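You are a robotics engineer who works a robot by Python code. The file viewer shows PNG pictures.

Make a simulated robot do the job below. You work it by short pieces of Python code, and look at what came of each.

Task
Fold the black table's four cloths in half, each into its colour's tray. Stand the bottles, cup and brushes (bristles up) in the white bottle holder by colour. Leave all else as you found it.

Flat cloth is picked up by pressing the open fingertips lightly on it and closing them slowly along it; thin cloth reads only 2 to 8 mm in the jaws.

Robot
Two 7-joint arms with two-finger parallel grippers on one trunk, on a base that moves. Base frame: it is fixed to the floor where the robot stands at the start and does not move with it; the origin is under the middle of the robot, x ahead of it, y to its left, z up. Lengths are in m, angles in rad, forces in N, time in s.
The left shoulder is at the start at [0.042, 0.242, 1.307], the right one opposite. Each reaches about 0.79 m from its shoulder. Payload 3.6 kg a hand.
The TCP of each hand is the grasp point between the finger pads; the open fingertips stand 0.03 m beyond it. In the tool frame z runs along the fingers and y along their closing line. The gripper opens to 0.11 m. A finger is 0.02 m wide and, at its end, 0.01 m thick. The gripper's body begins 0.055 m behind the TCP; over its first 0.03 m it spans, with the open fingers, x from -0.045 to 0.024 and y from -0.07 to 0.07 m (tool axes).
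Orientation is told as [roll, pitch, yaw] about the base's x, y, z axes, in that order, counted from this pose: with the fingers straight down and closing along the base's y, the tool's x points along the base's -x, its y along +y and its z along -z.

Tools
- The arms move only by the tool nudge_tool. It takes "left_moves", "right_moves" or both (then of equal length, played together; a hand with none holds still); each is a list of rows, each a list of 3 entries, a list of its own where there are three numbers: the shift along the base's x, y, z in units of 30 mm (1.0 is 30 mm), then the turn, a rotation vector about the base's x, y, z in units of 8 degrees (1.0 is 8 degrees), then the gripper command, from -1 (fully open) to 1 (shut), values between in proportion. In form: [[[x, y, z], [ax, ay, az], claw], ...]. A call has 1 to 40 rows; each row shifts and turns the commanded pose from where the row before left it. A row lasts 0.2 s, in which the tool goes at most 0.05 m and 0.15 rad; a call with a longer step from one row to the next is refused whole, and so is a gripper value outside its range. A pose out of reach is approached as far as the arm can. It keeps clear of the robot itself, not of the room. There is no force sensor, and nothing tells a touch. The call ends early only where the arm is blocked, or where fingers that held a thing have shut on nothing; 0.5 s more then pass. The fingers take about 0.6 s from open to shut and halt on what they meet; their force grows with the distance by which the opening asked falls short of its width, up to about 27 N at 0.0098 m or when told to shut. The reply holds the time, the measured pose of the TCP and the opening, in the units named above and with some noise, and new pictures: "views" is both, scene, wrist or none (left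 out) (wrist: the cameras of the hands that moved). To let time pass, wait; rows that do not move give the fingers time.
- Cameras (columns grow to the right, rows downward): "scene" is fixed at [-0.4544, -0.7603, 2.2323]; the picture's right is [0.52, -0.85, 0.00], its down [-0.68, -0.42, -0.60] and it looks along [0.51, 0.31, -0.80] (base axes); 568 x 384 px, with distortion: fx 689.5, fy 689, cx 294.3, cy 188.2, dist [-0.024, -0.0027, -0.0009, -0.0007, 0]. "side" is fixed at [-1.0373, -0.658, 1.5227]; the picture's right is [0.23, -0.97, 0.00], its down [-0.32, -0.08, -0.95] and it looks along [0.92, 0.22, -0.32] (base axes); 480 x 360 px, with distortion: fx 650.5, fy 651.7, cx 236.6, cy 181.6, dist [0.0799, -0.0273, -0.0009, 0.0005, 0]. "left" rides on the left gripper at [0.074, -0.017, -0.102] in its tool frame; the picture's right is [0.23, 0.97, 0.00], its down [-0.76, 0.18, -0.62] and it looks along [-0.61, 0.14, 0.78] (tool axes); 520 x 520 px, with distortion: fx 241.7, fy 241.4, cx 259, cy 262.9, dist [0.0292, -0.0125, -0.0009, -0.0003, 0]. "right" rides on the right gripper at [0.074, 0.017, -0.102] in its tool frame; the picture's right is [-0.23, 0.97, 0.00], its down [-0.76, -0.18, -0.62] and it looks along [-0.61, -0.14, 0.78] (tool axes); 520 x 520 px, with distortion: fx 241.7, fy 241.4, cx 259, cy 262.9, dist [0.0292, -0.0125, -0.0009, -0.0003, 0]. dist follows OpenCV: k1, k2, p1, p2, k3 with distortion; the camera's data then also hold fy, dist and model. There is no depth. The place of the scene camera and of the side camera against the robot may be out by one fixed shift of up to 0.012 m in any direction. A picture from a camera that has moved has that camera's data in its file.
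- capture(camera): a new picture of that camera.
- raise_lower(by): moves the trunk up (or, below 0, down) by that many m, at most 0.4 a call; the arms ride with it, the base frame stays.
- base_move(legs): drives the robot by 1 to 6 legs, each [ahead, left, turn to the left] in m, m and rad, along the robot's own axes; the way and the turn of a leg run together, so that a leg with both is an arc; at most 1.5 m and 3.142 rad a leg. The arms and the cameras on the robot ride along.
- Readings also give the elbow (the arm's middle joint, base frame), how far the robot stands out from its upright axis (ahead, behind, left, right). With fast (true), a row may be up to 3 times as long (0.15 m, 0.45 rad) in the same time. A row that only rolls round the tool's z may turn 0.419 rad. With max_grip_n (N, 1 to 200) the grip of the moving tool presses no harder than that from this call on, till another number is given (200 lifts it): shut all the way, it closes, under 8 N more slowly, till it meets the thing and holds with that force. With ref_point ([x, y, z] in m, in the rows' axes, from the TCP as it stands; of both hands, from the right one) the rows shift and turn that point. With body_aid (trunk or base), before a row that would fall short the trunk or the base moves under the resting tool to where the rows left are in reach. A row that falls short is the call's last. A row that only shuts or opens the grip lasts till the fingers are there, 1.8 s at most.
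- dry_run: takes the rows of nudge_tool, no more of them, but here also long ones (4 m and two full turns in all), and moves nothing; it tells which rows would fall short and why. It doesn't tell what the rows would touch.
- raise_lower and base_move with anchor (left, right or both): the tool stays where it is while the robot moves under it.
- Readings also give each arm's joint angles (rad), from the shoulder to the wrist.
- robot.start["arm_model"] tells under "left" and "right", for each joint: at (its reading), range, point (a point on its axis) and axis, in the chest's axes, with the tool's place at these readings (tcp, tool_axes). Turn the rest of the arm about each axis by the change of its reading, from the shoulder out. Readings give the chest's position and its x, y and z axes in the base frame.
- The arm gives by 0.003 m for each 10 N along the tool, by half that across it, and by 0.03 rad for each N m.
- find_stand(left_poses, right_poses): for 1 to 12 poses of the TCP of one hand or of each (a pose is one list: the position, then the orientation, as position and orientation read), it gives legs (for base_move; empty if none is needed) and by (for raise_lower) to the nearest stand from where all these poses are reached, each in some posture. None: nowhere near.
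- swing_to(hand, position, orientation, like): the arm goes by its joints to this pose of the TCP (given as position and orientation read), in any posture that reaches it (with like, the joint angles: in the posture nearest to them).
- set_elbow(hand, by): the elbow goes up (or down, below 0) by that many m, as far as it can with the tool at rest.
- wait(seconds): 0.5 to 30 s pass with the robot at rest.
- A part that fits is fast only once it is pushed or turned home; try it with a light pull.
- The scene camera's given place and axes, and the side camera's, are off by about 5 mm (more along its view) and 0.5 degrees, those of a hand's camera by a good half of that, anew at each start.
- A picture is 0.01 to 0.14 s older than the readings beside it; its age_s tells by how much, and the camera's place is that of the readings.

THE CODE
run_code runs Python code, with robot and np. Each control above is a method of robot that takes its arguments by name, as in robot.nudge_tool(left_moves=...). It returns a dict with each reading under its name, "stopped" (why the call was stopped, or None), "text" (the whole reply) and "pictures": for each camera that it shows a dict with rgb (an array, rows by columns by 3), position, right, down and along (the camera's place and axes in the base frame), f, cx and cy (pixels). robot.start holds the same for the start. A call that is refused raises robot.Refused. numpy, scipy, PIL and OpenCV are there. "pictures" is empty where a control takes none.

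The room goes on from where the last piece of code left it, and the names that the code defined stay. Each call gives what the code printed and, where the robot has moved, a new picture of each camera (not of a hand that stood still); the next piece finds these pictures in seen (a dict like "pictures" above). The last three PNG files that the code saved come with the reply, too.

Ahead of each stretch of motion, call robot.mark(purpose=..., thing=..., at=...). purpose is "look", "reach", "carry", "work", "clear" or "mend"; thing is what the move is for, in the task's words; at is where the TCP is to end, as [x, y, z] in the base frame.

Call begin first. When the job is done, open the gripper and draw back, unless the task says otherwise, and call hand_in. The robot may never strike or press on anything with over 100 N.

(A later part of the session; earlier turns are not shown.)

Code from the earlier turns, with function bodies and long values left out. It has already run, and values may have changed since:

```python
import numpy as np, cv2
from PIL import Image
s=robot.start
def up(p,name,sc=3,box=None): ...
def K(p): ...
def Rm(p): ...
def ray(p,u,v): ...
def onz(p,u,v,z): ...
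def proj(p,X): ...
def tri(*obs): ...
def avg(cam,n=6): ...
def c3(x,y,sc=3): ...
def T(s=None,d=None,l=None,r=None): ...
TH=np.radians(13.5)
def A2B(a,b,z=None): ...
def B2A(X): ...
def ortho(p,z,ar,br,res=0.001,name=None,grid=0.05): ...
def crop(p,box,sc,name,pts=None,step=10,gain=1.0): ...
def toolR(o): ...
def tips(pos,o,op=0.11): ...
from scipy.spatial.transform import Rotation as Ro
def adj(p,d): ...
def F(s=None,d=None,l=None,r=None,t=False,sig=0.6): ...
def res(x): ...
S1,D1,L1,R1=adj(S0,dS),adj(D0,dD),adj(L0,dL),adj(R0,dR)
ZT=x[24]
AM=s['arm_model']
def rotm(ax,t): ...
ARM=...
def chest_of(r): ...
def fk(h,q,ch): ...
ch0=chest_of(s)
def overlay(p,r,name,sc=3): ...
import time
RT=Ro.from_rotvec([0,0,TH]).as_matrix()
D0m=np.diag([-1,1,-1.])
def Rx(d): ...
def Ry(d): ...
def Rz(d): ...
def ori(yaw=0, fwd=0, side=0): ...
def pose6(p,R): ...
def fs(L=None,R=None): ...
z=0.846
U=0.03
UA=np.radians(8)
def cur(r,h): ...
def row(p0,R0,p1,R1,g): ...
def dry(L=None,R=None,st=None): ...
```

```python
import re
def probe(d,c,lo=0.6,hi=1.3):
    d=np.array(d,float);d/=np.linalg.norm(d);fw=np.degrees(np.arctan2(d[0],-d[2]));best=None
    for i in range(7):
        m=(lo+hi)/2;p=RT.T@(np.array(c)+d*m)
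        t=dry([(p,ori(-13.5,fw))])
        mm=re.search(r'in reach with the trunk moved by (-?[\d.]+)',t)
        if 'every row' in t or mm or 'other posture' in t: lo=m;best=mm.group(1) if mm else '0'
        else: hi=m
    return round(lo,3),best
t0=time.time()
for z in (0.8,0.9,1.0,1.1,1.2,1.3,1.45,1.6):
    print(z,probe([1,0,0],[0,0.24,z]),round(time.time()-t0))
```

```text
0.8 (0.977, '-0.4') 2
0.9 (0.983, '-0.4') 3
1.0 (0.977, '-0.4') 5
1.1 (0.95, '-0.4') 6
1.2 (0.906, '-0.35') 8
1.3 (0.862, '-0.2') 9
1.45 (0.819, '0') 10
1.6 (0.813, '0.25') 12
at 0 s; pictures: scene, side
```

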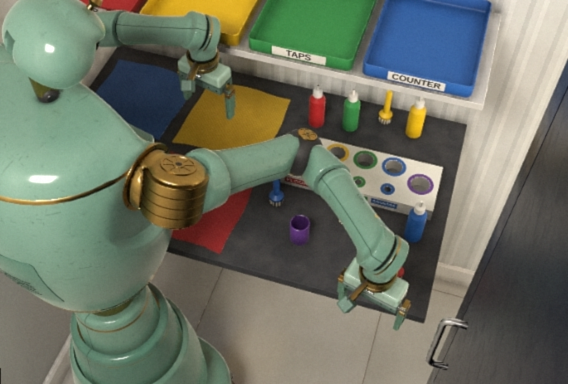

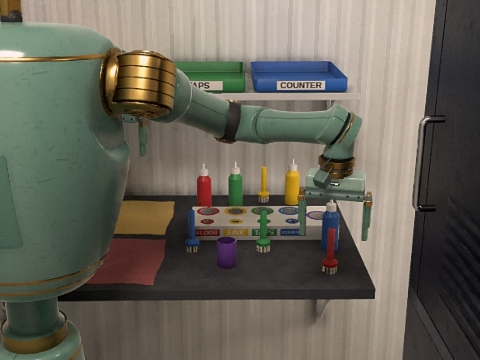

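```python
src=r'''
import numpy as np
from scipy.spatial.transform import Rotation as Ro
def rotm(ax,t):
    x,y,z=ax;c=np.cos(t);s_=np.sin(t);C=1-c
    return np.array([[c+x*x*C,x*y*C-z*s_,x*z*C+y*s_],[y*x*C+z*s_,c+y*y*C,y*z*C-x*s_],[z*x*C-y*s_,z*y*C+x*s_,c+z*z*C]])
def logR(R):
    v=np.array([R[2,1]-R[1,2],R[0,2]-R[2,0],R[1,0]-R[0,1]])/2;s_=np.linalg.norm(v);c=(np.trace(R)-1)/2
    if s_<1e-6: return v if c>0 else Ro.from_matrix(R).as_rotvec()
    return v/s_*np.arctan2(s_,c)
def chestT(r):
    c,R=chest_of(r);return RT.T@c,RT.T@R
def chest_at(a,b,hd,by):
    pit=np.interp(by,[-.4,-.2,0,.1],[26,9,3.5,0]);R=Rz(hd)@Ry(pit)
    return np.array([a,b,0])+Rz(hd)@np.array([0.39*np.sin(np.radians(pit)),0,1.308+by]),R
def jac(p,P,Ax): return np.r_[np.cross(Ax,p-P).T,Ax.T]
def ik(h,p,R,ch,q0,it=40,null=None):
    q=np.array(q0,float);lo,hi=ARM[h]['rng'].T;lo=lo+.03;hi=hi-.03
    for i in range(it):
        t,Rr,P,Ax=fk(h,q,ch);e=np.r_[p-t,0.25*logR(R@Rr.T)]
        if np.abs(e).max()<2e-5: break
        J=jac(t,P,Ax);J[3:]*=.25;n=np.linalg.norm(e)
        if n>.08:e=e*.08/n
        w=np.ones(7)
        for k in range(2):
            Jw=J*w;dq=w*(Jw.T@np.linalg.solve(Jw@Jw.T+1e-4*np.eye(6),e))
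            bad=((q+dq<lo)&(dq<0))|((q+dq>hi)&(dq>0))
            if not bad.any():break
            w[bad]=.02
        q=np.clip(q+dq,lo,hi)
    t,Rr,P,Ax=fk(h,q,ch);return q,np.linalg.norm(np.r_[p-t,0.25*logR(R@Rr.T)])
def hand_sph(h,op):
    sg=-1 if h=='left' else 1;S=[]
    for y in(-1,1):
        for z in(.024,.012,0,-.015,-.03,-.045):
            for x in(-.004,.004):S.append((x,y*(op/2+.006),z,.007 if z>0 else .009))
        S.append((0,y*(op/2+.006),-.062,.012))
    for y in(-.045,-.015,.015,.045):
        for z in(-.07,-.095):
            for x in(-.029,.008):S.append((x,y,z,.018))
    S+= [(0,0,-.125,.037),(0,0,-.15,.038),(.083,sg*.019,-.113,.023),(.06,sg*.012,-.135,.012)]
    return np.array(S)
def arm_sph(h,q,ch,op=0.11):
    t,R,P,Ax=fk(h,q,ch);H=hand_sph(h,op)
    S=[np.r_[P[1],.07],np.r_[P[2],.055],np.r_[(2*P[2]+P[3])/3,.048],np.r_[(P[2]+2*P[3])/3,.044],np.r_[P[3],.05],np.r_[(P[3]+P[4])/2,.042],np.r_[P[4],.04]]
    for f in(.25,.5,.75):S.append(np.r_[P[4]*(1-f)+P[5]*f,.038])
    S.append(np.r_[P[5],.053])
    return np.r_[np.array(S),np.c_[H[:,:3]@R.T+t,H[:,3]]]
NA=11
def boxd(S,lo,hi):
    d=np.maximum(np.array(lo)-S[:,:3],S[:,:3]-np.array(hi));return np.linalg.norm(np.maximum(d,0),axis=1)+np.minimum(d.max(1),0)-S[:,3]
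def cyld(S,a,b,r,z0,z1):
    d=np.c_[np.hypot(S[:,0]-a,S[:,1]-b)-r,np.maximum(z0-S[:,2],S[:,2]-z1)];return np.linalg.norm(np.maximum(d,0),axis=1)+np.minimum(d.max(1),0)-S[:,3]
BOX=dict(table=((.15,-.718,.785),(.76,.342,.8165)),shelf=((.455,-.718,1.176),(.76,.342,1.199)),back=((.758,-2,0),(2,2,3)),lwall=((-2,.385,0),(2,2,3)),cab=((-1.2,-2,0),(.03,-.78,2.2)),handle=((-.1,-.79,1.09),(-.075,-.738,1.27)),holder=((.413,-.675,.8),(.557,-.286,.857)))
TRAY=dict(red=.192,yellow=-.062,green=-.317,blue=-.572)
for n,b in TRAY.items():
    BOX['tf'+n]=((.462,b-.117,1.19),(.467,b+.117,1.235));BOX['tl'+n]=((.462,b+.112,1.19),(.75,b+.117,1.235));BOX['tr'+n]=((.462,b-.117,1.19),(.75,b-.112,1.235));BOX['tb'+n]=((.744,b-.117,1.19),(.75,b+.117,1.235))
for i,b in enumerate((-.66,.285)):
    BOX['brA%d'%i]=((.52,b-.02,1.13),(.76,b+.02,1.18));BOX['brB%d'%i]=((.64,b-.02,1.05),(.76,b+.02,1.18))
def chestd(S,ch):
    X=(S[:,:3]-ch[0])@ch[1];w=np.interp(X[:,2],[-.6,-.45,-.4,-.3,-.13,0,.06,.1,.15,.2,.3,.36],[.07,.06,.1,.16,.2,.18,.16,.08,.05,.08,.08,.0]);dp=np.minimum(w,np.maximum(w*.75,.075))+1e-6;w=w+1e-6
    k=np.hypot(X[:,0]/dp,X[:,1]/w);r=np.hypot(X[:,0],X[:,1]);return r*(1-1/np.maximum(k,1e-6))-S[:,3]
def envd(S,skip=(),fing=False):
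    o={}
    for n,(lo,hi) in BOX.items():
        if n in skip: continue
        d=boxd(S,lo,hi)
        if not fing and n in('table','shelf'): d=np.r_[d[:NA],d[NA+26:]]
        o[n]=d.min()
    for n,(a,b,r,z0,z1) in OBJ.items():
        if n.split('#')[0] not in skip:o[n]=cyld(S,a,b,r,z0,z1).min()
    return o
def paird(A,B): return (np.linalg.norm(A[:,None,:3]-B[None,:,:3],axis=2)-A[:,None,3]-B[None,:,3]).min()
'''
exec(src)
def base_of(pS=None,pD=None,z=None): pass
for nm,uv in dict(blue=(576,748),green=(790,747),red=(989,813)).items(): print(nm,'brush foot',B2A(onz(D1,*c3(*uv),ZT)))
for nm,uv in dict(blue=(574,632),green=(791,631),red=(994,686)).items(): print(nm,'brush top',B2A(onz(D1,*c3(*uv),.923)))
print('red brush',B2A(onz(R1,*c3(744,688,2.5),ZT+.005)),'ybottle',B2A(onz(S1,*c3(1241,398),ZT)))
OBJ={}
for n,(a,b) in dict(Rb=(.642,-.316),Gb=(.656,-.408),Yb=(.688,-.577),Bb=(.363,-.646)).items(): OBJ[n]=(a,b,.02,ZT,ZT+.105);OBJ[n+'#t']=(a,b,.011,ZT,ZT+.14)
for n,(a,b) in dict(bb=(.355,-.295),gb=(.357,-.472),rb=(.24,-.62),yb=(.713,-.494)).items(): OBJ[n]=(a,b,.018,ZT,ZT+.032);OBJ[n+'#t']=(a,b,.007,ZT,ZT+.107)
OBJ['cup']=(.266,-.3835,.022,ZT,ZT+.065)
# self keep-out probes
for z in (.85,.95,1.05,1.15):
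  for x in (.32,.28,.24,.2,.16):
    t=dry([(RT.T@np.array([.41,0,z]),ori(-13.5)),(RT.T@np.array([x,0,z]),ori(-13.5))])
    if 'every' not in t: print(z,x,t[:170]);break
```

```text
blue brush foot [ 0.3564 -0.2948  0.8164]
green brush foot [ 0.357  -0.4771  0.8164]
red brush foot [ 0.233  -0.6287  0.8164]
blue brush top [ 0.3544 -0.2956  0.923 ]
green brush top [ 0.3553 -0.4764  0.923 ]
red brush top [ 0.2379 -0.6285  0.923 ]
red brush [ 0.235  -0.6286  0.8214] ybottle [ 0.6879 -0.5808  0.8164]
0.85 0.16 left hand would fall short: row 2 (row 2: the arm would meet the robot's body; short by 0.028 m and 0.0 rad; the last pose is in reach with the trunk moved by 0.05 m; wit
0.95 0.24 left hand would fall short: row 2 (row 2: the arm would meet the robot's body; short by 0.008 m and 0.0 rad; the last pose is in reach with the trunk moved by 0.05 m; wit
1.05 0.24 left hand would fall short: row 2 (row 2: the arm would meet the robot's body; short by 0.042 m and 0.0 rad; the last pose is in reach with the trunk moved by 0.15 m; wit
1.15 0.24 left hand would fall short: row 2 (row 2: the arm would meet the robot's body; short by 0.031 m and 0.0 rad; the last pose is in reach with the trunk moved by -0.1 m; wit
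at 0 s; pictures: scene, side
```

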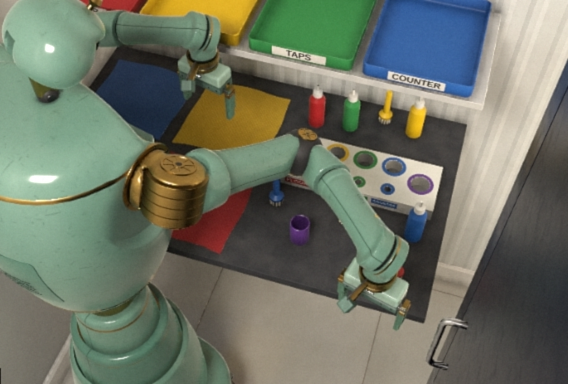

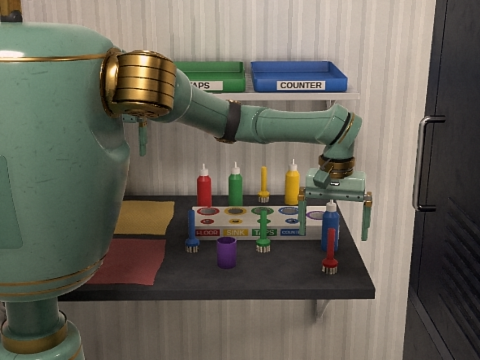

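```python
OBJ['gb']=(.356,-.4765,.018,ZT,ZT+.032);OBJ['gb#t']=(.356,-.4765,.007,ZT,ZT+.107);OBJ['rb']=(.235,-.6285,.018,ZT,ZT+.032);OBJ['rb#t']=(.235,-.6285,.007,ZT,ZT+.107)
chT=chestT(s);qL0=np.array(s['left_joint angles']);qR0=np.array(s['right_joint angles'])
for yl,yr,nm in((-90,-90,'both cams left'),(-90,90,'cams out'),(90,90,'both right')):
  for d in (.22,.2,.18,.17,.16,.15,.14,.12,.1):
    L=[((.36,.05,1.0),ori(yl/2)),((.33,.05,.9),ori(yl)),((.33,-.09+d/2,.86),ori(yl))];R=[((.25,-.45,1.0),ori(yr/2)),((.33,-.25,.9),ori(yr)),((.33,-.09-d/2,.86),ori(yr))]
    t=dry(L,R)
    if 'every' not in t: 
        ql,qr=qL0,qR0
        for l,r in zip(L,R): ql,e1=ik('left',np.array(l[0]),l[1],chT,ql);qr,e2=ik('right',np.array(r[0]),r[1],chT,qr)
        print(nm,d,t[:260],'\n',ql,qr,e1,e2,paird(arm_sph('left',ql,chT),arm_sph('right',qr,chT)));break
```

```text
both cams left 0.22 right hand would fall short: row 2, 3 (row 2: joint 2, 3 at its end (1 is at the shoulder); short by 0.16 m and 0.524 rad; the last pose is in reach with the trunk moved by 0.05 m; with body_aid the robot looks for a place from which the rows are in reach) 
 [ 0.4134  0.396  -1.0019  1.8724  1.2445 -2.1241  0.4427] [-0.0289  0.9563 -1.2293  1.7763  1.5256  2.8323  2.9267] 9.816821050566635e-08 0.6511611324696335 0.3257876694998061
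cams out 0.22 right hand would fall short: row 2, 3 (row 2: joint 2, 3 at its end (1 is at the shoulder); short by 0.16 m and 0.524 rad; another posture of the arm reaches the last pose; with body_aid the robot looks for a place from which the rows are in reach) 
 [ 0.4134  0.396  -1.0019  1.8724  1.2445 -2.1241  0.4427] [ 1.584  -0.3714  2.5356  1.5073  1.3006  0.8897  0.0654] 9.816821050566635e-08 0.14924596960062067 0.22309841664013347
both right 0.22 left hand would fall short: row 2, 3 (row 2: joint 3, 7 at its end (1 is at the shoulder); short by 0.092 m and 0.698 rad; another posture of the arm reaches the last pose; with body_aid the robot looks for a place from which the rows are in reach)
right hand  
 [ 1.6239  0.1607 -2.5356  1.6195  2.0971 -0.6163  2.972 ] [ 1.584  -0.3714  2.5356  1.5073  1.3006  0.8897  0.0654] 0.07816374055785319 0.14924596960062067 0.2207733144536092
at 0 s; pictures: scene, side
```

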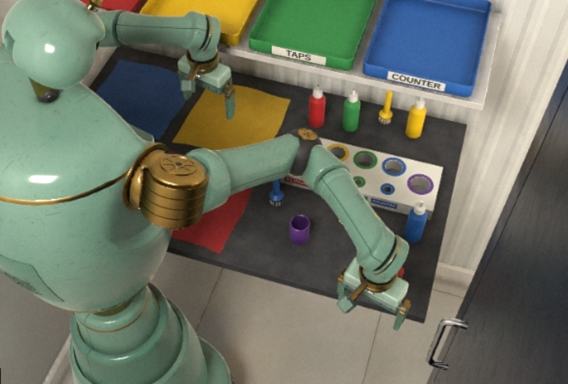

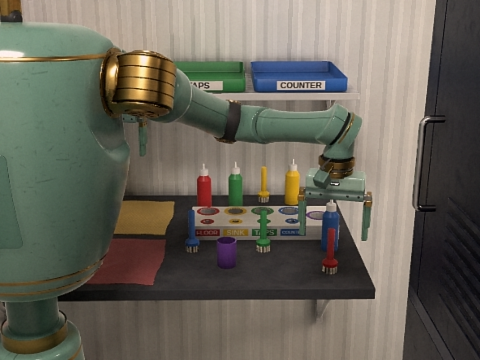

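```python
src2=r'''
MIR=np.diag([1,-1,1.])
AX6=np.array([0,-.866025,.5]);EY=np.array([0,-1.,0]);EZ=np.array([0,0,1.]);EX=np.array([1.,0,0])
UE=np.array([.0292,0,-.312]);FE=np.array([-.0292,0,-.288])
def wrap(x): return (x+np.pi)%(2*np.pi)-np.pi
def aik(h,p,R,ch,sw,br):
    # sw: swivel, 0 elbow down, + outward ; br: sign of q6
    pc=ch[1].T@(np.array(p)-ch[0]);Rc=ch[1].T@R
    if h=='right': pc=MIR@pc;Rc=MIR@Rc@MIR
    W=pc-.19*Rc[:,2]-np.array([.0194,.2418,0]);d=np.linalg.norm(W)
    l1=np.linalg.norm(UE);l2=np.linalg.norm(FE);c=(d*d-l1*l1-l2*l2)/(2*l1*l2)
    if c>1 or c<-1: return None
    q4=np.arccos(c)+np.arctan(.0292/.312)+np.arctan(.0292/.288)
    w0=UE+rotm(EY,q4)@FE;w0/=np.linalg.norm(w0);e0=UE-w0*(UE@w0);e0/=np.linalg.norm(e0)+1e-12
    w=W/d;o=np.array([0,1.,0]);o=o-w*(o@w);o/=np.linalg.norm(o);dn=np.cross(o,w);e=np.cos(sw)*dn+np.sin(sw)*o
    Ru=np.c_[w,e,np.cross(w,e)]@np.c_[w0,e0,np.cross(w0,e0)].T
    z=Ru[:,2];q2=np.arcsin(np.clip(-z[1],-1,1));q1=np.arctan2(-z[0],z[2])
    M=(rotm(EY,q1)@rotm(EX,q2)).T@Ru;q3=np.arctan2(M[1,0],M[0,0])
    Rw=(Ru@rotm(EY,q4)).T@Rc@np.diag([-1,1,-1.])
    c6=(Rw[2,2]-.25)/.75
    if c6<-1: return None
    q6=br*np.arccos(min(c6,1));R6=rotm(AX6,q6);q5=wrap(np.arctan2(Rw[1,2],Rw[0,2])-np.arctan2(R6[1,2],R6[0,2]))
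    M=(rotm(EZ,q5)@R6).T@Rw;q7=np.arctan2(M[1,0],M[0,0])
    return np.array([q1,q2,q3,q4,q5,q6,q7])
def swivel(h,q,ch):
    t,R,P,Ax=fk(h,q,ch);P=(P-ch[0])@ch[1]
    if h=='right':P=P@MIR
    w=P[5]-P[1];w/=np.linalg.norm(w);o=np.array([0,1.,0]);o=o-w*(o@w);o/=np.linalg.norm(o);dn=np.cross(o,w);e=P[3]-P[1]
    return np.arctan2(e@o,e@dn)
def jm(q):
    lo,hi=ARM['left']['rng'].T;return np.minimum(q-lo,hi-q).min()
def reach(h,p,R,ch):
    return np.linalg.norm(np.array(p)-.19*R[:,2]-ch[0]-ch[1]@np.array([.0194,.2418 if h=='left' else -.2418,0]))
'''
exec(src2)
for h,q in(('left',qL0),('right',qR0)):
    p,R=cur(s,h);sw=swivel(h,q,chT);print(np.degrees(sw),q,aik(h,p,R,chT,sw,np.sign(q[5])))
def scan(h,p,R,ch,op=.06,skip=(),sws=range(-30,131,15)):
    print(h,'reach %.3f'%reach(h,p,R,ch))
    for br in(-1,1):
        for sw in sws:
            q=aik(h,p,R,ch,np.radians(sw),br)
            if q is None or jm(q)<0: continue
            S=arm_sph(h,q,ch,op);e=envd(S,skip);k=min(e,key=e.get)
            print('  ',br,sw,np.round(q,2),'jm %.2f'%jm(q),k,'%.3f'%e[k],'chest %.3f'%chestd(S[2:],ch).min())
ch=chest_at(0,-.05,0,0)
scan('left',(.292,-.015,.846),ori(-90),ch);scan('right',(.292,-.18,.846),ori(-90),ch)
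ch=chest_at(0.02,0.04,35,.15)
scan('left',(.52,.13,1.24),ori(0,25,25),ch);scan('right',(.685,.13,1.24),ori(0,20,35),ch)
```

```text
68.95398497519339 [ 1.309  0.112 -1.274  1.63   2.108 -2.32   2.274] [ 1.309   0.1123 -1.2734  1.6281  2.1087 -2.321   2.2727]
-103.54052961399555 [1.208 0.178 1.674 2.023 1.216 2.136 0.206] [1.209  0.1756 1.6741 2.0236 1.2171 2.1341 0.209 ]
left reach 0.422
   -1 0 [-0.11 -0.33 -0.4   1.79  0.38 -2.16 -0.52] jm 0.07 table 0.082 chest -0.080
   -1 15 [-0.02 -0.16 -0.55  1.79  0.63 -2.25 -0.26] jm 0.25 table 0.082 chest -0.027
   -1 30 [ 0.1   0.   -0.72  1.79  0.85 -2.28 -0.02] jm 0.40 table 0.082 chest 0.002
   -1 45 [ 0.24  0.14 -0.9   1.79  1.03 -2.23  0.16] jm 0.54 table 0.082 chest 0.029
   -1 60 [ 0.41  0.25 -1.1   1.79  1.15 -2.13  0.3 ] jm 0.65 table 0.082 chest 0.051
   -1 75 [ 0.6   0.31 -1.33  1.79  1.24 -1.97  0.4 ] jm 0.71 lwall 0.074 chest 0.068
   -1 90 [ 0.8   0.34 -1.57  1.79  1.3  -1.79  0.47] jm 0.73 lwall 0.067 chest 0.085
   -1 105 [ 1.01  0.31 -1.81  1.79  1.35 -1.58  0.53] jm 0.71 lwall 0.074 chest 0.097
   -1 120 [ 1.2   0.25 -2.04  1.79  1.38 -1.37  0.58] jm 0.53 table 0.082 chest 0.103
   1 0 [-0.11 -0.33 -0.4   1.79  2.02  2.16  1.12] jm 0.07 table 0.082 chest -0.080
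   1 15 [-0.02 -0.16 -0.55  1.79  2.15  2.25  1.27] jm 0.25 table 0.082 chest -0.027
   1 30 [ 0.1   0.   -0.72  1.79  2.34  2.28  1.46] jm 0.40 table 0.082 chest 0.002
   1 45 [ 0.24  0.14 -0.9   1.79  2.57  2.23  1.71] jm 0.29 table 0.082 chest 0.029
   1 60 [ 0.41  0.25 -1.1   1.79  2.83  2.13  1.98] jm 0.03 table 0.082 chest 0.051
   1 105 [ 1.01  0.31 -1.81  1.79 -2.73  1.58  2.74] jm 0.13 lwall 0.074 chest 0.097
   1 120 [ 1.2   0.25 -2.04  1.79 -2.54  1.37  2.95] jm 0.05 table 0.082 chest 0.103
right reach 0.384
   -1 -15 [-0.18 -0.38 -0.09  1.96  0.34 -2.13  2.24] jm 0.02 bb#t 0.063 chest -0.090
   -1 0 [-0.14 -0.18 -0.24  1.96  0.58 -2.24  2.53] jm 0.23 bb#t 0.063 chest -0.030
   -1 15 [-0.08  0.02 -0.39  1.96  0.8  -2.29  2.79] jm 0.21 bb#t 0.063 chest 0.003
   -1 60 [ 0.33  0.51 -0.99  1.96  1.18 -2.03 -2.99] jm 0.01 bb#t 0.063 chest 0.082
   -1 75 [ 0.55  0.6  -1.27  1.96  1.23 -1.86 -2.89] jm 0.11 bb#t 0.063 chest 0.101
   -1 90 [ 0.8   0.63 -1.57  1.96  1.26 -1.66 -2.81] jm 0.19 bb#t 0.063 chest 0.118
   -1 105 [ 1.06  0.6  -1.88  1.96  1.27 -1.46 -2.73] jm 0.27 bb#t 0.063 chest 0.127
   -1 120 [ 1.28  0.51 -2.15  1.96  1.27 -1.24 -2.65] jm 0.35 bb#t 0.063 chest 0.127
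   1 -15 [-0.18 -0.38 -0.09  1.96  2.01  2.13 -2.37] jm 0.02 bb#t 0.063 chest -0.090
   1 0 [-0.14 -0.18 -0.24  1.96  2.12  2.24 -2.22] jm 0.23 bb#t 0.063 chest -0.030
   1 15 [-0.08  0.02 -0.39  1.96  2.27  2.29 -2.02] jm 0.42 bb#t 0.063 chest 0.003
   1 30 [ 0.02  0.21 -0.56  1.96  2.48  2.27 -1.78] jm 0.38 bb#t 0.063 chest 0.033
   1 45 [ 0.15  0.37 -0.76  1.96  2.72  2.18 -1.5 ] jm 0.14 bb#t 0.063 chest 0.060
   1 105 [ 1.06  0.6  -1.88  1.96 -2.71  1.46 -0.43] jm 0.15 bb#t 0.063 chest 0.126
   1 120 [ 1.28  0.51 -2.15  1.96 -2.56  1.24 -0.19] jm 0.30 bb#t 0.063 chest 0.126
left reach 0.579
right reach 0.484
   -1 -30 [ 0.82 -0.14  0.55  1.47  0.7  -2.05  0.97] jm 0.26 trred -0.000 chest 0.042
   -1 -15 [ 0.74  0.01  0.35  1.47  0.89 -2.02  1.14] jm 0.42 trred -0.000 chest 0.054
   -1 0 [ 0.7   0.18  0.15  1.47  1.04 -1.94  1.27] jm 0.58 tfyellow -0.004 chest 0.070
   -1 15 [ 0.69  0.35 -0.04  1.47  1.17 -1.82  1.37] jm 0.75 tfyellow -0.009 chest 0.089
   -1 30 [ 0.72  0.51 -0.26  1.47  1.27 -1.66  1.44] jm 0.92 trred -0.000 chest 0.109
   -1 45 [ 0.79  0.67 -0.5   1.47  1.36 -1.48  1.49] jm 1.04 trred -0.000 chest 0.128
   -1 60 [ 0.93  0.81 -0.79  1.47  1.43 -1.29  1.53] jm 1.04 trred -0.000 chest 0.145
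   -1 75 [ 1.14  0.9  -1.15  1.47  1.51 -1.09  1.55] jm 1.04 trred -0.000 chest 0.159
   -1 90 [ 1.42  0.94 -1.57  1.47  1.59 -0.88  1.56] jm 0.99 trred -0.000 chest 0.167
   -1 105 [ 1.69  0.9  -1.99  1.47  1.68 -0.67  1.54] jm 0.58 trred -0.000 chest 0.171
   -1 120 [ 1.9   0.81 -2.35  1.47  1.83 -0.46  1.47] jm 0.21 trred -0.000 chest 0.172
   1 -30 [ 0.82 -0.14  0.55  1.47  2.46  2.05  2.74] jm 0.26 trred -0.000 chest 0.042
   1 -15 [0.74 0.01 0.35 1.47 2.69 2.02 2.93] jm 0.07 trred -0.000 chest 0.054
   1 45 [ 0.79  0.67 -0.5   1.47 -2.65  1.48 -2.51] jm 0.22 trred -0.000 chest 0.128
   1 60 [ 0.93  0.81 -0.79  1.47 -2.43  1.29 -2.33] jm 0.43 trred -0.000 chest 0.145
   1 75 [ 1.14  0.9  -1.15  1.47 -2.22  1.09 -2.18] jm 0.64 trred -0.000 chest 0.159
   1 90 [ 1.42  0.94 -1.57  1.47 -2.02  0.88 -2.04] jm 0.85 trred 0.000 chest 0.167
   1 105 [ 1.69  0.9  -1.99  1.47 -1.8   0.67 -1.94] jm 0.58 trred 0.000 chest 0.171
   1 120 [ 1.9   0.81 -2.35  1.47 -1.54  0.46 -1.91] jm 0.21 trred 0.000 chest 0.172
at 0 s; pictures: none, as the robot has not moved
```

```python
from scipy.optimize import differential_evolution, minimize
import os;print(os.cpu_count())
src3=r'''
BL=np.array([v[0] for v in BOX.values()]);BH=np.array([v[1] for v in BOX.values()]);BN=list(BOX)
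FLO=[BN.index('table'),BN.index('shelf')]
_HS={}
_hs=hand_sph
def hand_sph(h,op):
    k=(h,round(op,3))
    if k not in _HS:_HS[k]=_hs(h,op)
    return _HS[k]
def envq(S):
    d=np.maximum(BL[None]-S[:,None,:3],S[:,None,:3]-BH[None]);D=np.linalg.norm(np.maximum(d,0),axis=2)+np.minimum(d.max(2),0)-S[:,3:4]
    D[NA:NA+26,FLO]=1;return D
def objq(S,skip=()):
    O=np.array([v for k,v in OBJ.items() if k.split('#')[0] not in skip])
    r=np.hypot(S[:,0:1]-O[:,0],S[:,1:2]-O[:,1])-O[:,2];z=np.maximum(O[:,3]-S[:,2:3],S[:,2:3]-O[:,4])
    return np.hypot(np.maximum(r,0),np.maximum(z,0))+np.minimum(np.maximum(r,z),0)-S[:,3:4]
def hori(phi,side,fwd,flip): return Rz(phi)@Rx(side)@Ry(-fwd)@(Rz(180) if flip else np.eye(3))@D0m
def evalpair(PL,PR,ch,swL,swR,brL,brR,op=.03,det=False):
    m={};SS=[];qs=[]
    for h,(p,R),sw,br in(('left',PL,swL,brL),('right',PR,swR,brR)):
        d=reach(h,p,R,ch);m[h+'reach']=(.595-d)*1.0
        q=aik(h,p,R,ch,np.radians(sw),br)
        if q is None: return (min(.595-d,0)-.3,m,None) if det else min(.595-d,0)-.3
        qq=q.copy();qq[3]=1;m[h+'jm']=jm(qq)*.15
        S=arm_sph(h,q,ch,op);SS.append(S);qs.append(q);D=envq(S)
        m[h+'envarm']=D[:NA].min()-.01;m[h+'envhand']=min(D[NA:].min(),objq(S).min())+.012;m[h+'chest']=chestd(S[3:],ch).min()
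    m['pair']=paird(*SS)-.01
    return (min(m.values()),m,qs) if det else min(m.values())
'''
exec(src3)
def tray_cfg(x,b0,far,cs,flips):
    ab,bb,hd,by,phi,sf,sn,ff,fn,tf,tn,swL,swR=x
    ch=chest_at(ab,bb,hd,by);out=[]
    for off,z,k in((-.04*cs,1.355,.7),(.05*cs,1.237,1)):
        P=[]
        for s_,f,t,fl in((sf,ff,tf,flips[0]),(sn,fn,tn,flips[1])):
            P.append((np.array([.606,b0,z])+Rz(phi)@np.array([s_,off,0]),hori(phi,-cs*t*k,f,fl)))
        out.append((P[1],P[0]) if far=='right' else (P[0],P[1]))
    return ch,out,swL,swR
def tray_score(x,b0,far,cs,flips,brs):
    ch,out,swL,swR=tray_cfg(x,b0,far,cs,flips)
    return -min(evalpair(PL,PR,ch,swL,swR,*brs) for PL,PR in out)
def search(f,bounds,args,maxiter=40,pop=8,seed=0):
    r=differential_evolution(f,bounds,args=args,maxiter=maxiter,popsize=pop,seed=seed,tol=0,polish=False,mutation=(.4,.8),recombination=.9);return r.x,-r.fun
t0=time.time()
bd=[(-.05,.02),(-.42,.06),(-45,45),(-.1,.3),(-12,12),(.065,.09),(-.1,-.075),(10,45),(10,50),(20,40),(20,40),(20,100),(20,100)]
for far,cs in(('right',-1),('left',-1)):
    x,v=search(tray_score,bd,(.192,far,cs,(1,0),(-1,-1)),30)
    print(far,cs,round(v,3),np.round(x,3),round(time.time()-t0))
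    ch,out,a,b=tray_cfg(x,.192,far,cs,(1,0))
    for PL,PR in out:
        v,m,qs=evalpair(PL,PR,ch,a,b,-1,-1,det=True);print({k:round(float(v),3) for k,v in m.items()},qs)
```

```text
2
right -1 0.028 [  0.019  -0.058  44.713   0.193 -11.726   0.07   -0.083  16.81   38.435  27.079  20.902  87.329  95.464] 9
{'leftreach': 0.038, 'leftjm': 0.043, 'leftenvarm': 0.029, 'leftenvhand': 0.091, 'leftchest': 0.128, 'rightreach': 0.028, 'rightjm': 0.128, 'rightenvarm': 0.079, 'rightenvhand': 0.032, 'rightchest': 0.21, 'pair': 0.072} [array([ 1.5443, -0.1177, -1.5317,  0.9762,  1.497 , -1.1133,  0.4237]), array([ 1.6597,  0.4527, -1.6768,  0.8895,  1.8282, -1.4331, -1.2165])]
{'leftreach': 0.055, 'leftjm': 0.028, 'leftenvarm': 0.066, 'leftenvhand': 0.028, 'leftchest': 0.092, 'rightreach': 0.106, 'rightjm': 0.128, 'rightenvarm': 0.102, 'rightenvhand': 0.028, 'rightchest': 0.234, 'pair': 0.072} [array([ 1.2251, -0.2114, -1.5357,  1.115 ,  0.9554, -1.1906,  0.7307]), array([ 1.4484,  0.8484, -1.7134,  1.4464,  1.4088, -1.054 , -1.0135])]
left -1 0.007 [ 0.018 -0.023 -0.166  0.159  6.772  0.078 -0.088 31.485 47.145 26.131 36.678 99.825 77.388] 17
{'leftreach': 0.043, 'leftjm': 0.121, 'leftenvarm': 0.008, 'leftenvhand': 0.053, 'leftchest': 0.21, 'rightreach': 0.055, 'rightjm': 0.008, 'rightenvarm': 0.172, 'rightenvhand': 0.118, 'rightchest': 0.086, 'pair': 0.008} [array([ 1.7344,  0.4147, -1.7579,  1.0263,  1.6357, -1.5867, -1.9645]), array([ 1.4636, -0.3506, -1.4218,  1.1191,  1.0259, -1.3929,  2.0374])]
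{'leftreach': 0.008, 'leftjm': 0.068, 'leftenvarm': 0.085, 'leftenvhand': 0.017, 'leftchest': 0.151, 'rightreach': 0.108, 'rightjm': 0.061, 'rightenvarm': 0.062, 'rightenvhand': 0.007, 'rightchest': 0.114, 'pair': 0.015} [array([ 1.4733,  0.0527, -1.7369,  0.6497,  1.3842, -1.5295, -1.9344]), array([ 1.0902,  0.0067, -1.3997,  1.456 ,  0.6218, -1.1509,  2.0713])]
at 0 s; pictures: none, as the robot has not moved
```

```python
src4=r'''
from scipy.interpolate import PchipInterpolator
from scipy.spatial.transform import RotationSpline, Slerp
ST=s;CMD={h:cur(s,h) for h in('left','right')};OP={'left':.11,'right':.11};LOG=[]
def upd(r,keep=()):
    global ST
    ST=r;LOG.append({k:v for k,v in r.items() if k not in('pictures','text')})
    for h in('left','right'):
        if h not in keep: CMD[h]=cur(r,h)
def Q(h): return np.array(ST[h+'_joint angles'])
def show(r=None):
    r=r or ST;ch=chestT(r)
    print('t',r['time'],'stopped',r['stopped'],'base',np.round(baseT(r),3),'chest z %.3f pitch %.1f'%(ch[0][2],np.degrees(np.arcsin(-ch[1][2,0]))))
    for h in('left','right'):
        p,R=cur(r,h);q=np.array(r[h+'_joint angles']);S=arm_sph(h,q,ch,r[h+'_opening']);D=envq(S);i,j=np.unravel_index(D.argmin(),D.shape)
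        print(' ',h,np.round(p,4),'dcmd',np.round((p-CMD[h][0])*1000,1),'%.3f'%np.linalg.norm(logR(R@CMD[h][1].T)),'op',r[h+'_opening'],'q',np.round(q,2),'sw %.0f'%np.degrees(swivel(h,q,ch)),BN[j],i,'%.3f'%D.min())
def baseT(r=None):
    x,y,hd=(r or ST)['robot x, y, heading'];a=B2A([x,y]);return np.array([a[0],a[1],np.degrees(hd-TH)])
def plan(L=None,R=None,v=.04,w=.125,ease=True,nmin=1,start=None):
    # waypoints: (p,R,opening[,speed factor]); both lists of equal length
    W={h:[(*( (start or CMD)[h][:2]),OP[h] if not start or len(start[h])<3 else start[h][2])]+[tuple(x) for x in X] for h,X in(('left',L),('right',R)) if X}
    n=len(next(iter(W.values())));T=[0]
    for i in range(1,n):
        T.append(T[-1]+max(max(np.linalg.norm(np.array(X[i][0])-X[i-1][0])/v,np.linalg.norm(logR(X[i][1]@X[i-1][1].T))/w,.2)/(X[i][3] if len(X[i])>3 else 1) for X in W.values()))
    T=np.array(T);N=max(int(np.ceil(T[-1]+(1.5 if ease else 0))),nmin)
    while True:
        sp=np.ones(N)
        if ease and N>=4: sp[0]=sp[-1]=.4;sp[1]=sp[-2]=.8
        t=np.minimum(np.cumsum(sp)/sp.sum()*T[-1],T[-1]);out={};ok=True
        for h,X in W.items():
            P=PchipInterpolator(T,np.array([x[0] for x in X],float))(t);Rs=Slerp(T,Ro.from_matrix([x[1] for x in X]))(t).as_matrix();O=np.interp(t,T,[x[2] for x in X])
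            out[h]=list(zip(P,Rs,O));pp=np.r_[[X[0][0]],P];RR=np.r_[[X[0][1]],Rs]
            if np.linalg.norm(np.diff(pp,axis=0),axis=1).max()>.0485 or max(np.linalg.norm(logR(RR[i+1]@RR[i].T)) for i in range(N))>.146: ok=False
        if ok: return out
        N+=1
def cat(*ps):
    return {h:sum([p[h] for p in ps],[]) for h in ps[0]}
def endof(pl): return {h:pl[h][-1] for h in pl}
def rows(pl):
    kw={}
    for h,X in pl.items():
        p,R=CMD[h];rr=[]
        for P,Rr,o in X: rr.append(row(p,R,P,Rr,np.clip(1-o/.055,-1,1)));p,R=P,Rr
        kw[h+'_moves']=rr
    return kw
def sim(pl,skip=(),ch=None,q0=None,every=3,dryrun=True):
    ch=ch or chestT(ST);q=dict(q0 or {h:Q(h) for h in('left','right')});N=len(next(iter(pl.values())));op=dict(OP)
    ON=[k for k in OBJ if k.split('#')[0] not in skip]
    for i in range(N):
        txt='%2d'%i;S={}
        for h in('left','right'):
            if h in pl:
                P,Rr,op[h]=pl[h][i];q[h],e=ik(h,P,Rr,ch,q[h])
            S[h]=arm_sph(h,q[h],ch,max(op[h],0))
            if h in pl:
                D=envq(S[h]);a,b=np.unravel_index(D.argmin(),D.shape);E=objq(S[h],skip);c,d=np.unravel_index(E.argmin(),E.shape)
                txt+=' |%s e%.3f jm%.2f rc%.2f sw%3.0f %s/%d %.3f %s/%d %.3f ch%.2f'%(h[0],e,jm(q[h]),reach(h,P,Rr,ch),np.degrees(swivel(h,q[h],ch)),BN[b],a,D.min(),ON[d],c,E.min(),chestd(S[h][3:],ch).min())
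        if i%every==0 or i==N-1: print(txt,'pair %.3f'%paird(S['left'],S['right']))
    print('N',N,{h:np.round(q[h],2) for h in pl})
    if dryrun and N<=40: print('DRY:',robot.dry_run(**rows(pl))['text'])
    return q
def run(pl,check=True,**kw):
    N=len(next(iter(pl.values())))
    for i in range(0,N,40):
        part={h:X[i:i+40] for h,X in pl.items()}
        if check:
            t=robot.dry_run(**rows(part))['text']
            if 'every row is in reach' not in t: print('NOT RUN',t);return None
        r=robot.nudge_tool(**rows(part),**kw)
        for h,X in part.items(): CMD[h]=X[-1][:2];OP[h]=X[-1][2]
        upd(r,keep=('left','right'));show()
        if r['stopped']:
            print(r['text']);upd(r);return r
    return r
def mark(purpose,thing,at): robot.mark(purpose=purpose,thing=thing,at=[float(x) for x in RT@np.array(at,float)])
def jpath(h,q0,q1,n=12,other=None):
    ch=chestT(ST);p0=fk(h,q0,ch)[0];p1=fk(h,q1,ch)[0];oh='left' if h=='right' else 'right';So=arm_sph(oh,Q(oh) if other is None else other,ch)
    for t in np.linspace(0,1,n+1):
        q=q0+(q1-q0)*t;p=fk(h,q,ch)[0];u=np.clip((p-p0)@(p1-p0)/((p1-p0)@(p1-p0)),0,1);S=arm_sph(h,q,ch);D=envq(S);a,b=np.unravel_index(D.argmin(),D.shape)
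        print('%.2f'%t,np.round(p,3),'dev %.3f'%np.linalg.norm(p-p0-u*(p1-p0)),BN[b],a,'%.3f'%D.min(),'obj %.3f ch %.3f pair %.3f'%(objq(S).min(),chestd(S[3:],ch).min(),paird(S,So)))
def pair(c,phi,far,sf=.078,sn=-.085,ff=5,fn=22,side=0,sidef=None,op=.06):
    # c: middle of the fold at the fingertips' end; phi: direction near->far
    out=[]
    for s_,f,fl,sd in((sf,ff,1,side if sidef is None else sidef),(sn,fn,0,side)):
        R=hori(phi,sd,f,fl);tip=np.array(c,float)+Rz(phi)@np.array([s_,0,0]);out.append((tip-R[:,2]*.03,R,op))
    return (out[1],out[0]) if far=='right' else (out[0],out[1])
'''
exec(src4)
PL,PR=pair((.292,-.097,ZT+.10),-90,'right')
ql=sim(plan(L=[PL]))['left']
for sw in(45,60,75):
    qt=aik('right',PR[0],PR[1],chT,np.radians(sw),-1);print(qt)
qt=aik('right',PR[0],PR[1],chT,np.radians(60),-1)
jpath('right',qR0,qt,other=ql)
```

```text
0 |l e0.000 jm0.53 rc0.45 sw 68 shelf/51 0.008 bb#t/11 0.175 ch0.14 pair 0.199
 3 |l e0.000 jm0.53 rc0.39 sw 64 shelf/6 0.035 bb#t/11 0.180 ch0.10 pair 0.223
 6 |l e0.000 jm0.41 rc0.35 sw 60 shelf/10 0.077 bb#t/11 0.209 ch0.09 pair 0.256
 9 |l e0.000 jm0.29 rc0.32 sw 58 lwall/4 0.029 bb#t/11 0.250 ch0.09 pair 0.298
12 |l e0.000 jm0.26 rc0.31 sw 60 lwall/4 -0.011 bb/24 0.268 ch0.09 pair 0.335
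N 13 {'left': array([ 0.4 ,  0.58, -0.98,  2.25,  1.26, -1.82,  0.44])}
DRY: every row is in reach
None
[ 0.6165  0.4027 -1.06    2.0434  1.7373 -2.6062  0.4812]
[ 0.8369  0.4846 -1.3046  2.0434  1.6842 -2.2908  0.4233]
0.00 [ 0.031 -0.598  1.025] dev 0.000 cab 23 0.110 obj 0.207 ch 0.170 pair 0.335
0.08 [-0.029 -0.653  1.108] dev 0.116 handle 12 0.034 obj 0.241 ch 0.170 pair 0.336
0.17 [-0.05  -0.697  1.231] dev 0.243 cab 11 0.011 obj 0.237 ch 0.169 pair 0.336
0.25 [-0.017 -0.709  1.374] dev 0.370 cab 11 0.005 obj 0.230 ch 0.167 pair 0.336
0.33 [ 0.069 -0.672  1.503] dev 0.485 cab 11 0.088 obj 0.223 ch 0.164 pair 0.336
0.42 [ 0.19  -0.587  1.582] dev 0.579 shelf 6 0.195 obj 0.215 ch 0.161 pair 0.336
0.50 [ 0.316 -0.467  1.589] dev 0.623 shelf 6 0.183 obj 0.206 ch 0.157 pair 0.335
0.58 [ 0.414 -0.338  1.523] dev 0.589 tfgreen 8 0.163 obj 0.197 ch 0.153 pair 0.334
0.67 [ 0.462 -0.226  1.403] dev 0.489 tfgreen 55 0.097 obj 0.188 ch 0.150 pair 0.306
0.75 [ 0.457 -0.153  1.258] dev 0.352 tryellow 12 -0.007 obj 0.180 ch 0.147 pair 0.195
0.83 [ 0.411 -0.127  1.121] dev 0.216 shelf 37 0.000 obj 0.173 ch 0.144 pair 0.088
0.92 [ 0.348 -0.14   1.016] dev 0.095 shelf 39 0.072 obj 0.150 ch 0.141 pair 0.086
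1.00 [ 0.292 -0.172  0.947] dev 0.000 shelf 10 0.115 obj 0.103 ch 0.118 pair 0.099
at 0 s; pictures: scene, side
```

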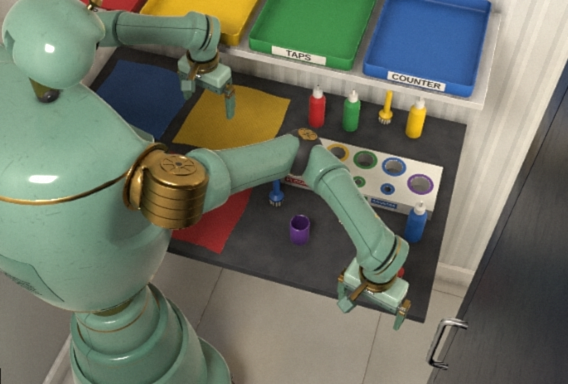

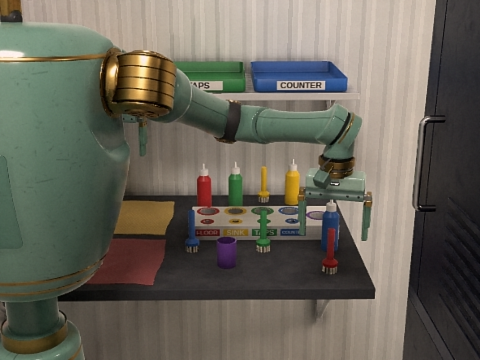

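```python
SL=arm_sph('left',qL0,chT)
def jscore(qm,det=False):
    p0=fk('right',qR0,chT)[0];p1=fk('right',qm,chT)[0];cl=1;dev=0;zmin=9;L=0;pp=p0
    for t in np.linspace(0.05,1,14):
        q=qR0+(qm-qR0)*t;p=fk('right',q,chT)[0];u=np.clip((p-p0)@(p1-p0)/((p1-p0)@(p1-p0)),0,1);S=arm_sph('right',q,chT)
        cl=min(cl,envq(S).min(),objq(S).min(),chestd(S[3:],chT).min()+.01,paird(S,SL));dev=max(dev,np.linalg.norm(p-p0-u*(p1-p0)));zmin=min(zmin,p[2]);L+=np.linalg.norm(p-pp);pp=p
    c=-min(cl,.06)*8+max(dev-.15,0)*6+max(min(p0[2],p1[2])-.035-zmin,0)*6+.3*(L+np.linalg.norm(p1-[.33,-.08,.95]))+.03*np.linalg.norm(qm-qt)
    return (c,cl,dev,p1) if det else c
t0=time.time()
for ub in(-.3,-.8):
    x,v=search(jscore,[(-.8,1.2),(-.1,1),(-1.2,-.1),(1.2,2.3),(-.5,2.2),(-1.8,ub),(-1,1.5)],(),35,6)
    print(np.round(x,2),jscore(x,True),time.time()-t0);jpath('right',qR0,x,8);print(fk('right',x,chT)[1],np.degrees(swivel('right',x,chT)))
    if ub==-.3:xa=x
```

```text
[-0.8  -0.1  -0.1   2.07  1.78 -0.31 -0.84] (np.float64(0.6703244714876473), np.float64(0.020397747781306104), np.float64(0.21397243037712466), array([ 0.2206, -0.1939,  0.9044])) 14.114463806152344
0.00 [ 0.031 -0.598  1.025] dev 0.000 cab 23 0.110 obj 0.207 ch 0.170 pair 0.196
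0.12 [-0.038 -0.637  1.071] dev 0.092 handle 12 0.052 obj 0.192 ch 0.142 pair 0.201
0.25 [-0.046 -0.677  1.139] dev 0.158 cab 12 0.035 obj 0.158 ch 0.121 pair 0.218
0.38 [ 0.011 -0.701  1.189] dev 0.194 cab 12 0.020 obj 0.161 ch 0.093 pair 0.240
0.50 [ 0.112 -0.69   1.189] dev 0.205 cab 24 0.093 obj 0.178 ch 0.062 pair 0.260
0.62 [ 0.214 -0.631  1.132] dev 0.213 shelf 55 0.175 obj 0.127 ch 0.037 pair 0.268
0.75 [ 0.276 -0.519  1.038] dev 0.197 table 10 0.146 obj 0.089 ch 0.025 pair 0.210
0.88 [ 0.276 -0.365  0.948] dev 0.123 table 38 0.081 obj 0.004 ch 0.029 pair 0.172
1.00 [ 0.221 -0.194  0.904] dev 0.000 table 38 0.048 obj 0.114 ch 0.010 pair 0.154
[[-0.2023  0.1897  0.9607]
 [ 0.8375  0.542   0.0693]
 [-0.5076  0.8186 -0.2685]] -1.5023401016431916
[ 1.2  -0.1  -0.11  2.3  -0.49 -0.8   0.29] (np.float64(0.6447647077416729), np.float64(0.05591699882622304), np.float64(0.23226233738872568), array([ 0.2613, -0.3319,  1.6587])) 27.3891921043396
0.00 [ 0.031 -0.598  1.025] dev 0.000 cab 23 0.110 obj 0.207 ch 0.170 pair 0.196
0.12 [-0.034 -0.608  1.112] dev 0.097 handle 12 0.065 obj 0.246 ch 0.167 pair 0.185
0.25 [-0.065 -0.611  1.24 ] dev 0.180 handle 12 0.055 obj 0.244 ch 0.164 pair 0.173
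0.38 [-0.05  -0.596  1.383] dev 0.227 cab 12 0.112 obj 0.243 ch 0.159 pair 0.160
0.50 [ 0.006 -0.556  1.51 ] dev 0.227 shelf 4 0.145 obj 0.242 ch 0.154 pair 0.146
0.62 [ 0.085 -0.498  1.603] dev 0.185 shelf 4 0.139 obj 0.241 ch 0.149 pair 0.132
0.75 [ 0.164 -0.435  1.654] dev 0.121 shelf 4 0.134 obj 0.240 ch 0.142 pair 0.117
0.88 [ 0.227 -0.377  1.669] dev 0.055 shelf 4 0.130 obj 0.239 ch 0.135 pair 0.101
1.00 [ 0.261 -0.332  1.659] dev 0.000 shelf 4 0.127 obj 0.239 ch 0.127 pair 0.086
[[ 0.7472  0.6334  0.2009]
 [-0.5361  0.7533 -0.381 ]
 [-0.3927  0.177   0.9025]] -1.9735005876841143
at 0 s; pictures: none, as the robot has not moved
```

```python
def jclear(h,q0,qm,ch,So,n=12):
    p0=fk(h,q0,ch)[0];p1=fk(h,qm,ch)[0];cl=1;dev=0;zmin=9;L=0;pp=p0
    for t in np.linspace(0,1,n):
        q=q0+(qm-q0)*t;p=fk(h,q,ch)[0];u=np.clip((p-p0)@(p1-p0)/((p1-p0)@(p1-p0)),0,1);S=arm_sph(h,q,ch)
        cl=min(cl,envq(S).min(),objq(S).min(),chestd(S[3:],ch).min()+.01,paird(S,So));dev=max(dev,np.linalg.norm(p-p0-u*(p1-p0)));zmin=min(zmin,p[2]);L+=np.linalg.norm(p-pp);pp=p
    return cl,dev,min(p0[2],p1[2])-zmin,L,p0,p1
def js2(x,det=False):
    q0,qm=x[:7],x[7:]
    cl,dev,sink,L,p0,p1=jclear('right',q0,qm,chT,SL)
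    pen=abs(swivel('right',q0,chT)+1.5)
    c=-min(cl,.055)*10+max(dev-.14,0)*6+max(sink-.03,0)*6+.5*(L+np.linalg.norm(p1-[.33,-.08,.95])+np.linalg.norm(p0-[.03,-.6,1.025]))+.04*np.linalg.norm(qm-qt)+.04*np.linalg.norm(q0-qR0)+max(pen-.4,0)
    return (c,cl,dev,sink,p0,p1) if det else c
t0=time.time()
bd=[(0,1.4),(-.25,.8),(.8,2),(1,2.3),(0,2.4),(.3,2.3),(-1.5,1.5),(-.6,1.2),(-.1,1),(-1.3,-.3),(1.,2.3),(-.5,2.2),(-2,-.5),(-1.2,1.5)]
x,v=search(js2,bd,(),45,5)
r=minimize(js2,x,method='Powell',bounds=bd,options=dict(maxfev=2500));x=r.x if r.fun<-v else x
print(np.round(x,2),js2(x,True),time.time()-t0);jpath('right',x[:7],x[7:],8)
for q in(x[:7],x[7:]):print(fk('right',q,chT)[1],np.degrees(swivel('right',q,chT)))
```

```text
[ 0.76 -0.09  1.23  1.2   0.02  0.6   0.42 -0.25  0.59 -0.3   2.26 -0.37 -1.92  0.9 ] (np.float64(0.2124995432421046), np.float64(0.05533260500286005), np.float64(0.11032212205638303), np.float64(6.661338147750939e-16), array([ 0.278 , -0.7421,  1.0535]), array([ 0.2336, -0.4828,  1.0377])) 25.855154275894165
0.00 [ 0.278 -0.742  1.053] dev 0.000 shelf 55 0.137 obj 0.055 ch 0.094 pair 0.161
0.12 [ 0.303 -0.757  1.101] dev 0.055 shelf 55 0.133 obj 0.071 ch 0.096 pair 0.199
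0.25 [ 0.333 -0.746  1.123] dev 0.089 tfblue 29 0.090 obj 0.071 ch 0.098 pair 0.234
0.38 [ 0.357 -0.718  1.121] dev 0.106 tfblue 24 0.057 obj 0.071 ch 0.101 pair 0.255
0.50 [ 0.365 -0.679  1.103] dev 0.110 tfblue 24 0.081 obj 0.084 ch 0.105 pair 0.268
0.62 [ 0.356 -0.633  1.078] dev 0.100 shelf 49 0.098 obj 0.101 ch 0.111 pair 0.261
0.75 [ 0.329 -0.584  1.055] dev 0.078 shelf 49 0.136 obj 0.077 ch 0.120 pair 0.216
0.88 [ 0.287 -0.533  1.04 ] dev 0.044 holder 25 0.149 obj 0.072 ch 0.130 pair 0.183
1.00 [ 0.234 -0.483  1.038] dev 0.000 table 55 0.164 obj 0.094 ch 0.138 pair 0.182
[[ 0.9878  0.1335 -0.0798]
 [-0.105   0.1951 -0.9751]
 [-0.1146  0.9716  0.2068]] -68.16448529749015
[[-0.8703  0.3488  0.3477]
 [-0.2607  0.2726 -0.9261]
 [-0.4178 -0.8967 -0.1463]] 37.114633241295486
at 0 s; pictures: none, as the robot has not moved
```

```python
R_start=cur(s,'right')[1];PRpre=PR
def js3(x,det=False):
    q0,qm=x[:7],x[7:]
    cl,dev,sink,L,p0,p1=jclear('right',q0,qm,chT,SL,10)
    r0=np.linalg.norm(logR(fk('right',q0,chT)[1]@R_start.T));r1=np.linalg.norm(logR(fk('right',qm,chT)[1]@PRpre[1].T))
    pen=abs(swivel('right',q0,chT)+1.6)
    c=-min(cl,.05)*10+max(dev-.16,0)*6+max(sink-.03,0)*6+.5*(L+np.linalg.norm(p1-[.33,-.08,.95])+np.linalg.norm(p0-[.03,-.6,1.025]))+.12*(r0+r1)+max(pen-.3,0)+max(.6-swivel('right',qm,chT),0)
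    return (c,cl,dev,sink,p0,p1,r0,r1) if det else c
def es(f,x0,sig,lo,hi,n=60,lam=24,seed=0):
    rg=np.random.default_rng(seed);m=np.array(x0,float);C=np.diag(np.array(sig,float)**2*np.ones(len(m)));best=(f(m),m.copy());mu=lam//3;w=np.log(mu+.5)-np.log(np.arange(1,mu+1));w/=w.sum()
    for g in range(n):
        X=np.clip(rg.multivariate_normal(m,C,lam),lo,hi);v=np.array([f(x) for x in X]);i=np.argsort(v)[:mu]
        if v[i[0]]<best[0]:best=(v[i[0]],X[i[0]].copy())
        D=X[i]-m;C=.85*C+.15*(D.T*w)@D;m=w@X[i]
    return best[1],best[0]
t0=time.time();lo,hi=np.array(bd).T;hi[10]=2.35;lo[12]=-2.4
x2,v=es(js3,x,.2,lo,hi,110,30)
print(np.round(x2,2),js3(x2,True),time.time()-t0);jpath('right',x2[:7],x2[7:],8)
for q in(x2[:7],x2[7:]):print(fk('right',q,chT)[1],np.degrees(swivel('right',q,chT)))
p,R=fk('right',x2[:7],chT)[:2]
pl=plan(R=[((.15,-.64,1.04),Slerp([0,1],Ro.from_matrix([R_start,R]))(.3).as_matrix(),.11),(p,R,.11)]);sim(pl,every=2)
```

```text
[ 0.75 -0.25  1.36  1.54  0.64  0.34  1.47 -0.6   0.53 -0.3   2.35 -0.36 -1.59 -0.65] (np.float64(0.45813038858928934), np.float64(0.0503680096423991), np.float64(0.1596273675745068), np.float64(0.0), array([ 0.2058, -0.7124,  1.0226]), array([ 0.1728, -0.4053,  0.9439]), np.float64(2.178984521781627), np.float64(0.974691394313956)) 26.51070761680603
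0.00 [ 0.206 -0.712  1.023] dev 0.000 cab 24 0.117 obj 0.053 ch 0.065 pair 0.135
0.12 [ 0.229 -0.732  1.094] dev 0.078 cab 24 0.151 obj 0.084 ch 0.064 pair 0.183
0.25 [ 0.272 -0.716  1.129] dev 0.126 shelf 55 0.137 obj 0.122 ch 0.064 pair 0.230
0.38 [ 0.314 -0.676  1.123] dev 0.152 tfblue 25 0.097 obj 0.129 ch 0.066 pair 0.257
0.50 [ 0.336 -0.624  1.087] dev 0.160 tfblue 24 0.108 obj 0.104 ch 0.072 pair 0.268
0.62 [ 0.329 -0.567  1.036] dev 0.146 holder 25 0.137 obj 0.079 ch 0.084 pair 0.254
0.75 [ 0.296 -0.51   0.989] dev 0.112 holder 24 0.117 obj 0.034 ch 0.101 pair 0.224
0.88 [ 0.241 -0.455  0.955] dev 0.062 table 49 0.109 obj 0.057 ch 0.120 pair 0.219
1.00 [ 0.173 -0.405  0.944] dev 0.000 table 49 0.110 obj 0.070 ch 0.069 pair 0.227
[[ 0.1323 -0.9731 -0.1886]
 [-0.0637  0.1815 -0.9813]
 [ 0.9891  0.1419 -0.038 ]] -76.83520755149533
[[-0.206  -0.8511  0.4829]
 [-0.6489 -0.2506 -0.7184]
 [ 0.7324 -0.4613 -0.5007]] 34.40340304809319
 0 |r e0.000 jm0.50 rc0.37 sw-98 cab/23 0.108 rb#t/24 0.197 ch0.16 pair 0.184
 2 |r e0.000 jm0.40 rc0.39 sw-79 cab/12 0.106 rb#t/24 0.161 ch0.14 pair 0.147
 4 |r e0.000 jm0.33 rc0.41 sw-66 cab/12 0.126 rb#t/24 0.131 ch0.12 pair 0.133
 6 |r e0.000 jm0.30 rc0.43 sw-59 cab/12 0.144 rb#t/24 0.121 ch0.10 pair 0.135
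 8 |r e0.000 jm0.30 rc0.44 sw-53 shelf/10 0.139 rb#t/24 0.117 ch0.09 pair 0.145
10 |r e0.000 jm0.30 rc0.45 sw-47 shelf/10 0.127 rb#t/49 0.111 ch0.09 pair 0.162
12 |r e0.000 jm0.32 rc0.46 sw-42 shelf/10 0.131 rb#t/45 0.096 ch0.08 pair 0.186
14 |r e0.000 jm0.36 rc0.46 sw-37 cab/25 0.130 rb#t/45 0.081 ch0.07 pair 0.217
16 |r e0.000 jm0.41 rc0.47 sw-32 cab/25 0.121 rb#t/41 0.065 ch0.07 pair 0.242
18 |r e0.000 jm0.45 rc0.47 sw-28 cab/24 0.117 rb#t/39 0.053 ch0.07 pair 0.255
N 19 {'right': array([0.28, 0.05, 0.67, 1.54, 1.4 , 1.01, 0.9 ])}
DRY: every row is in reach
at 0 s; pictures: scene, side
```

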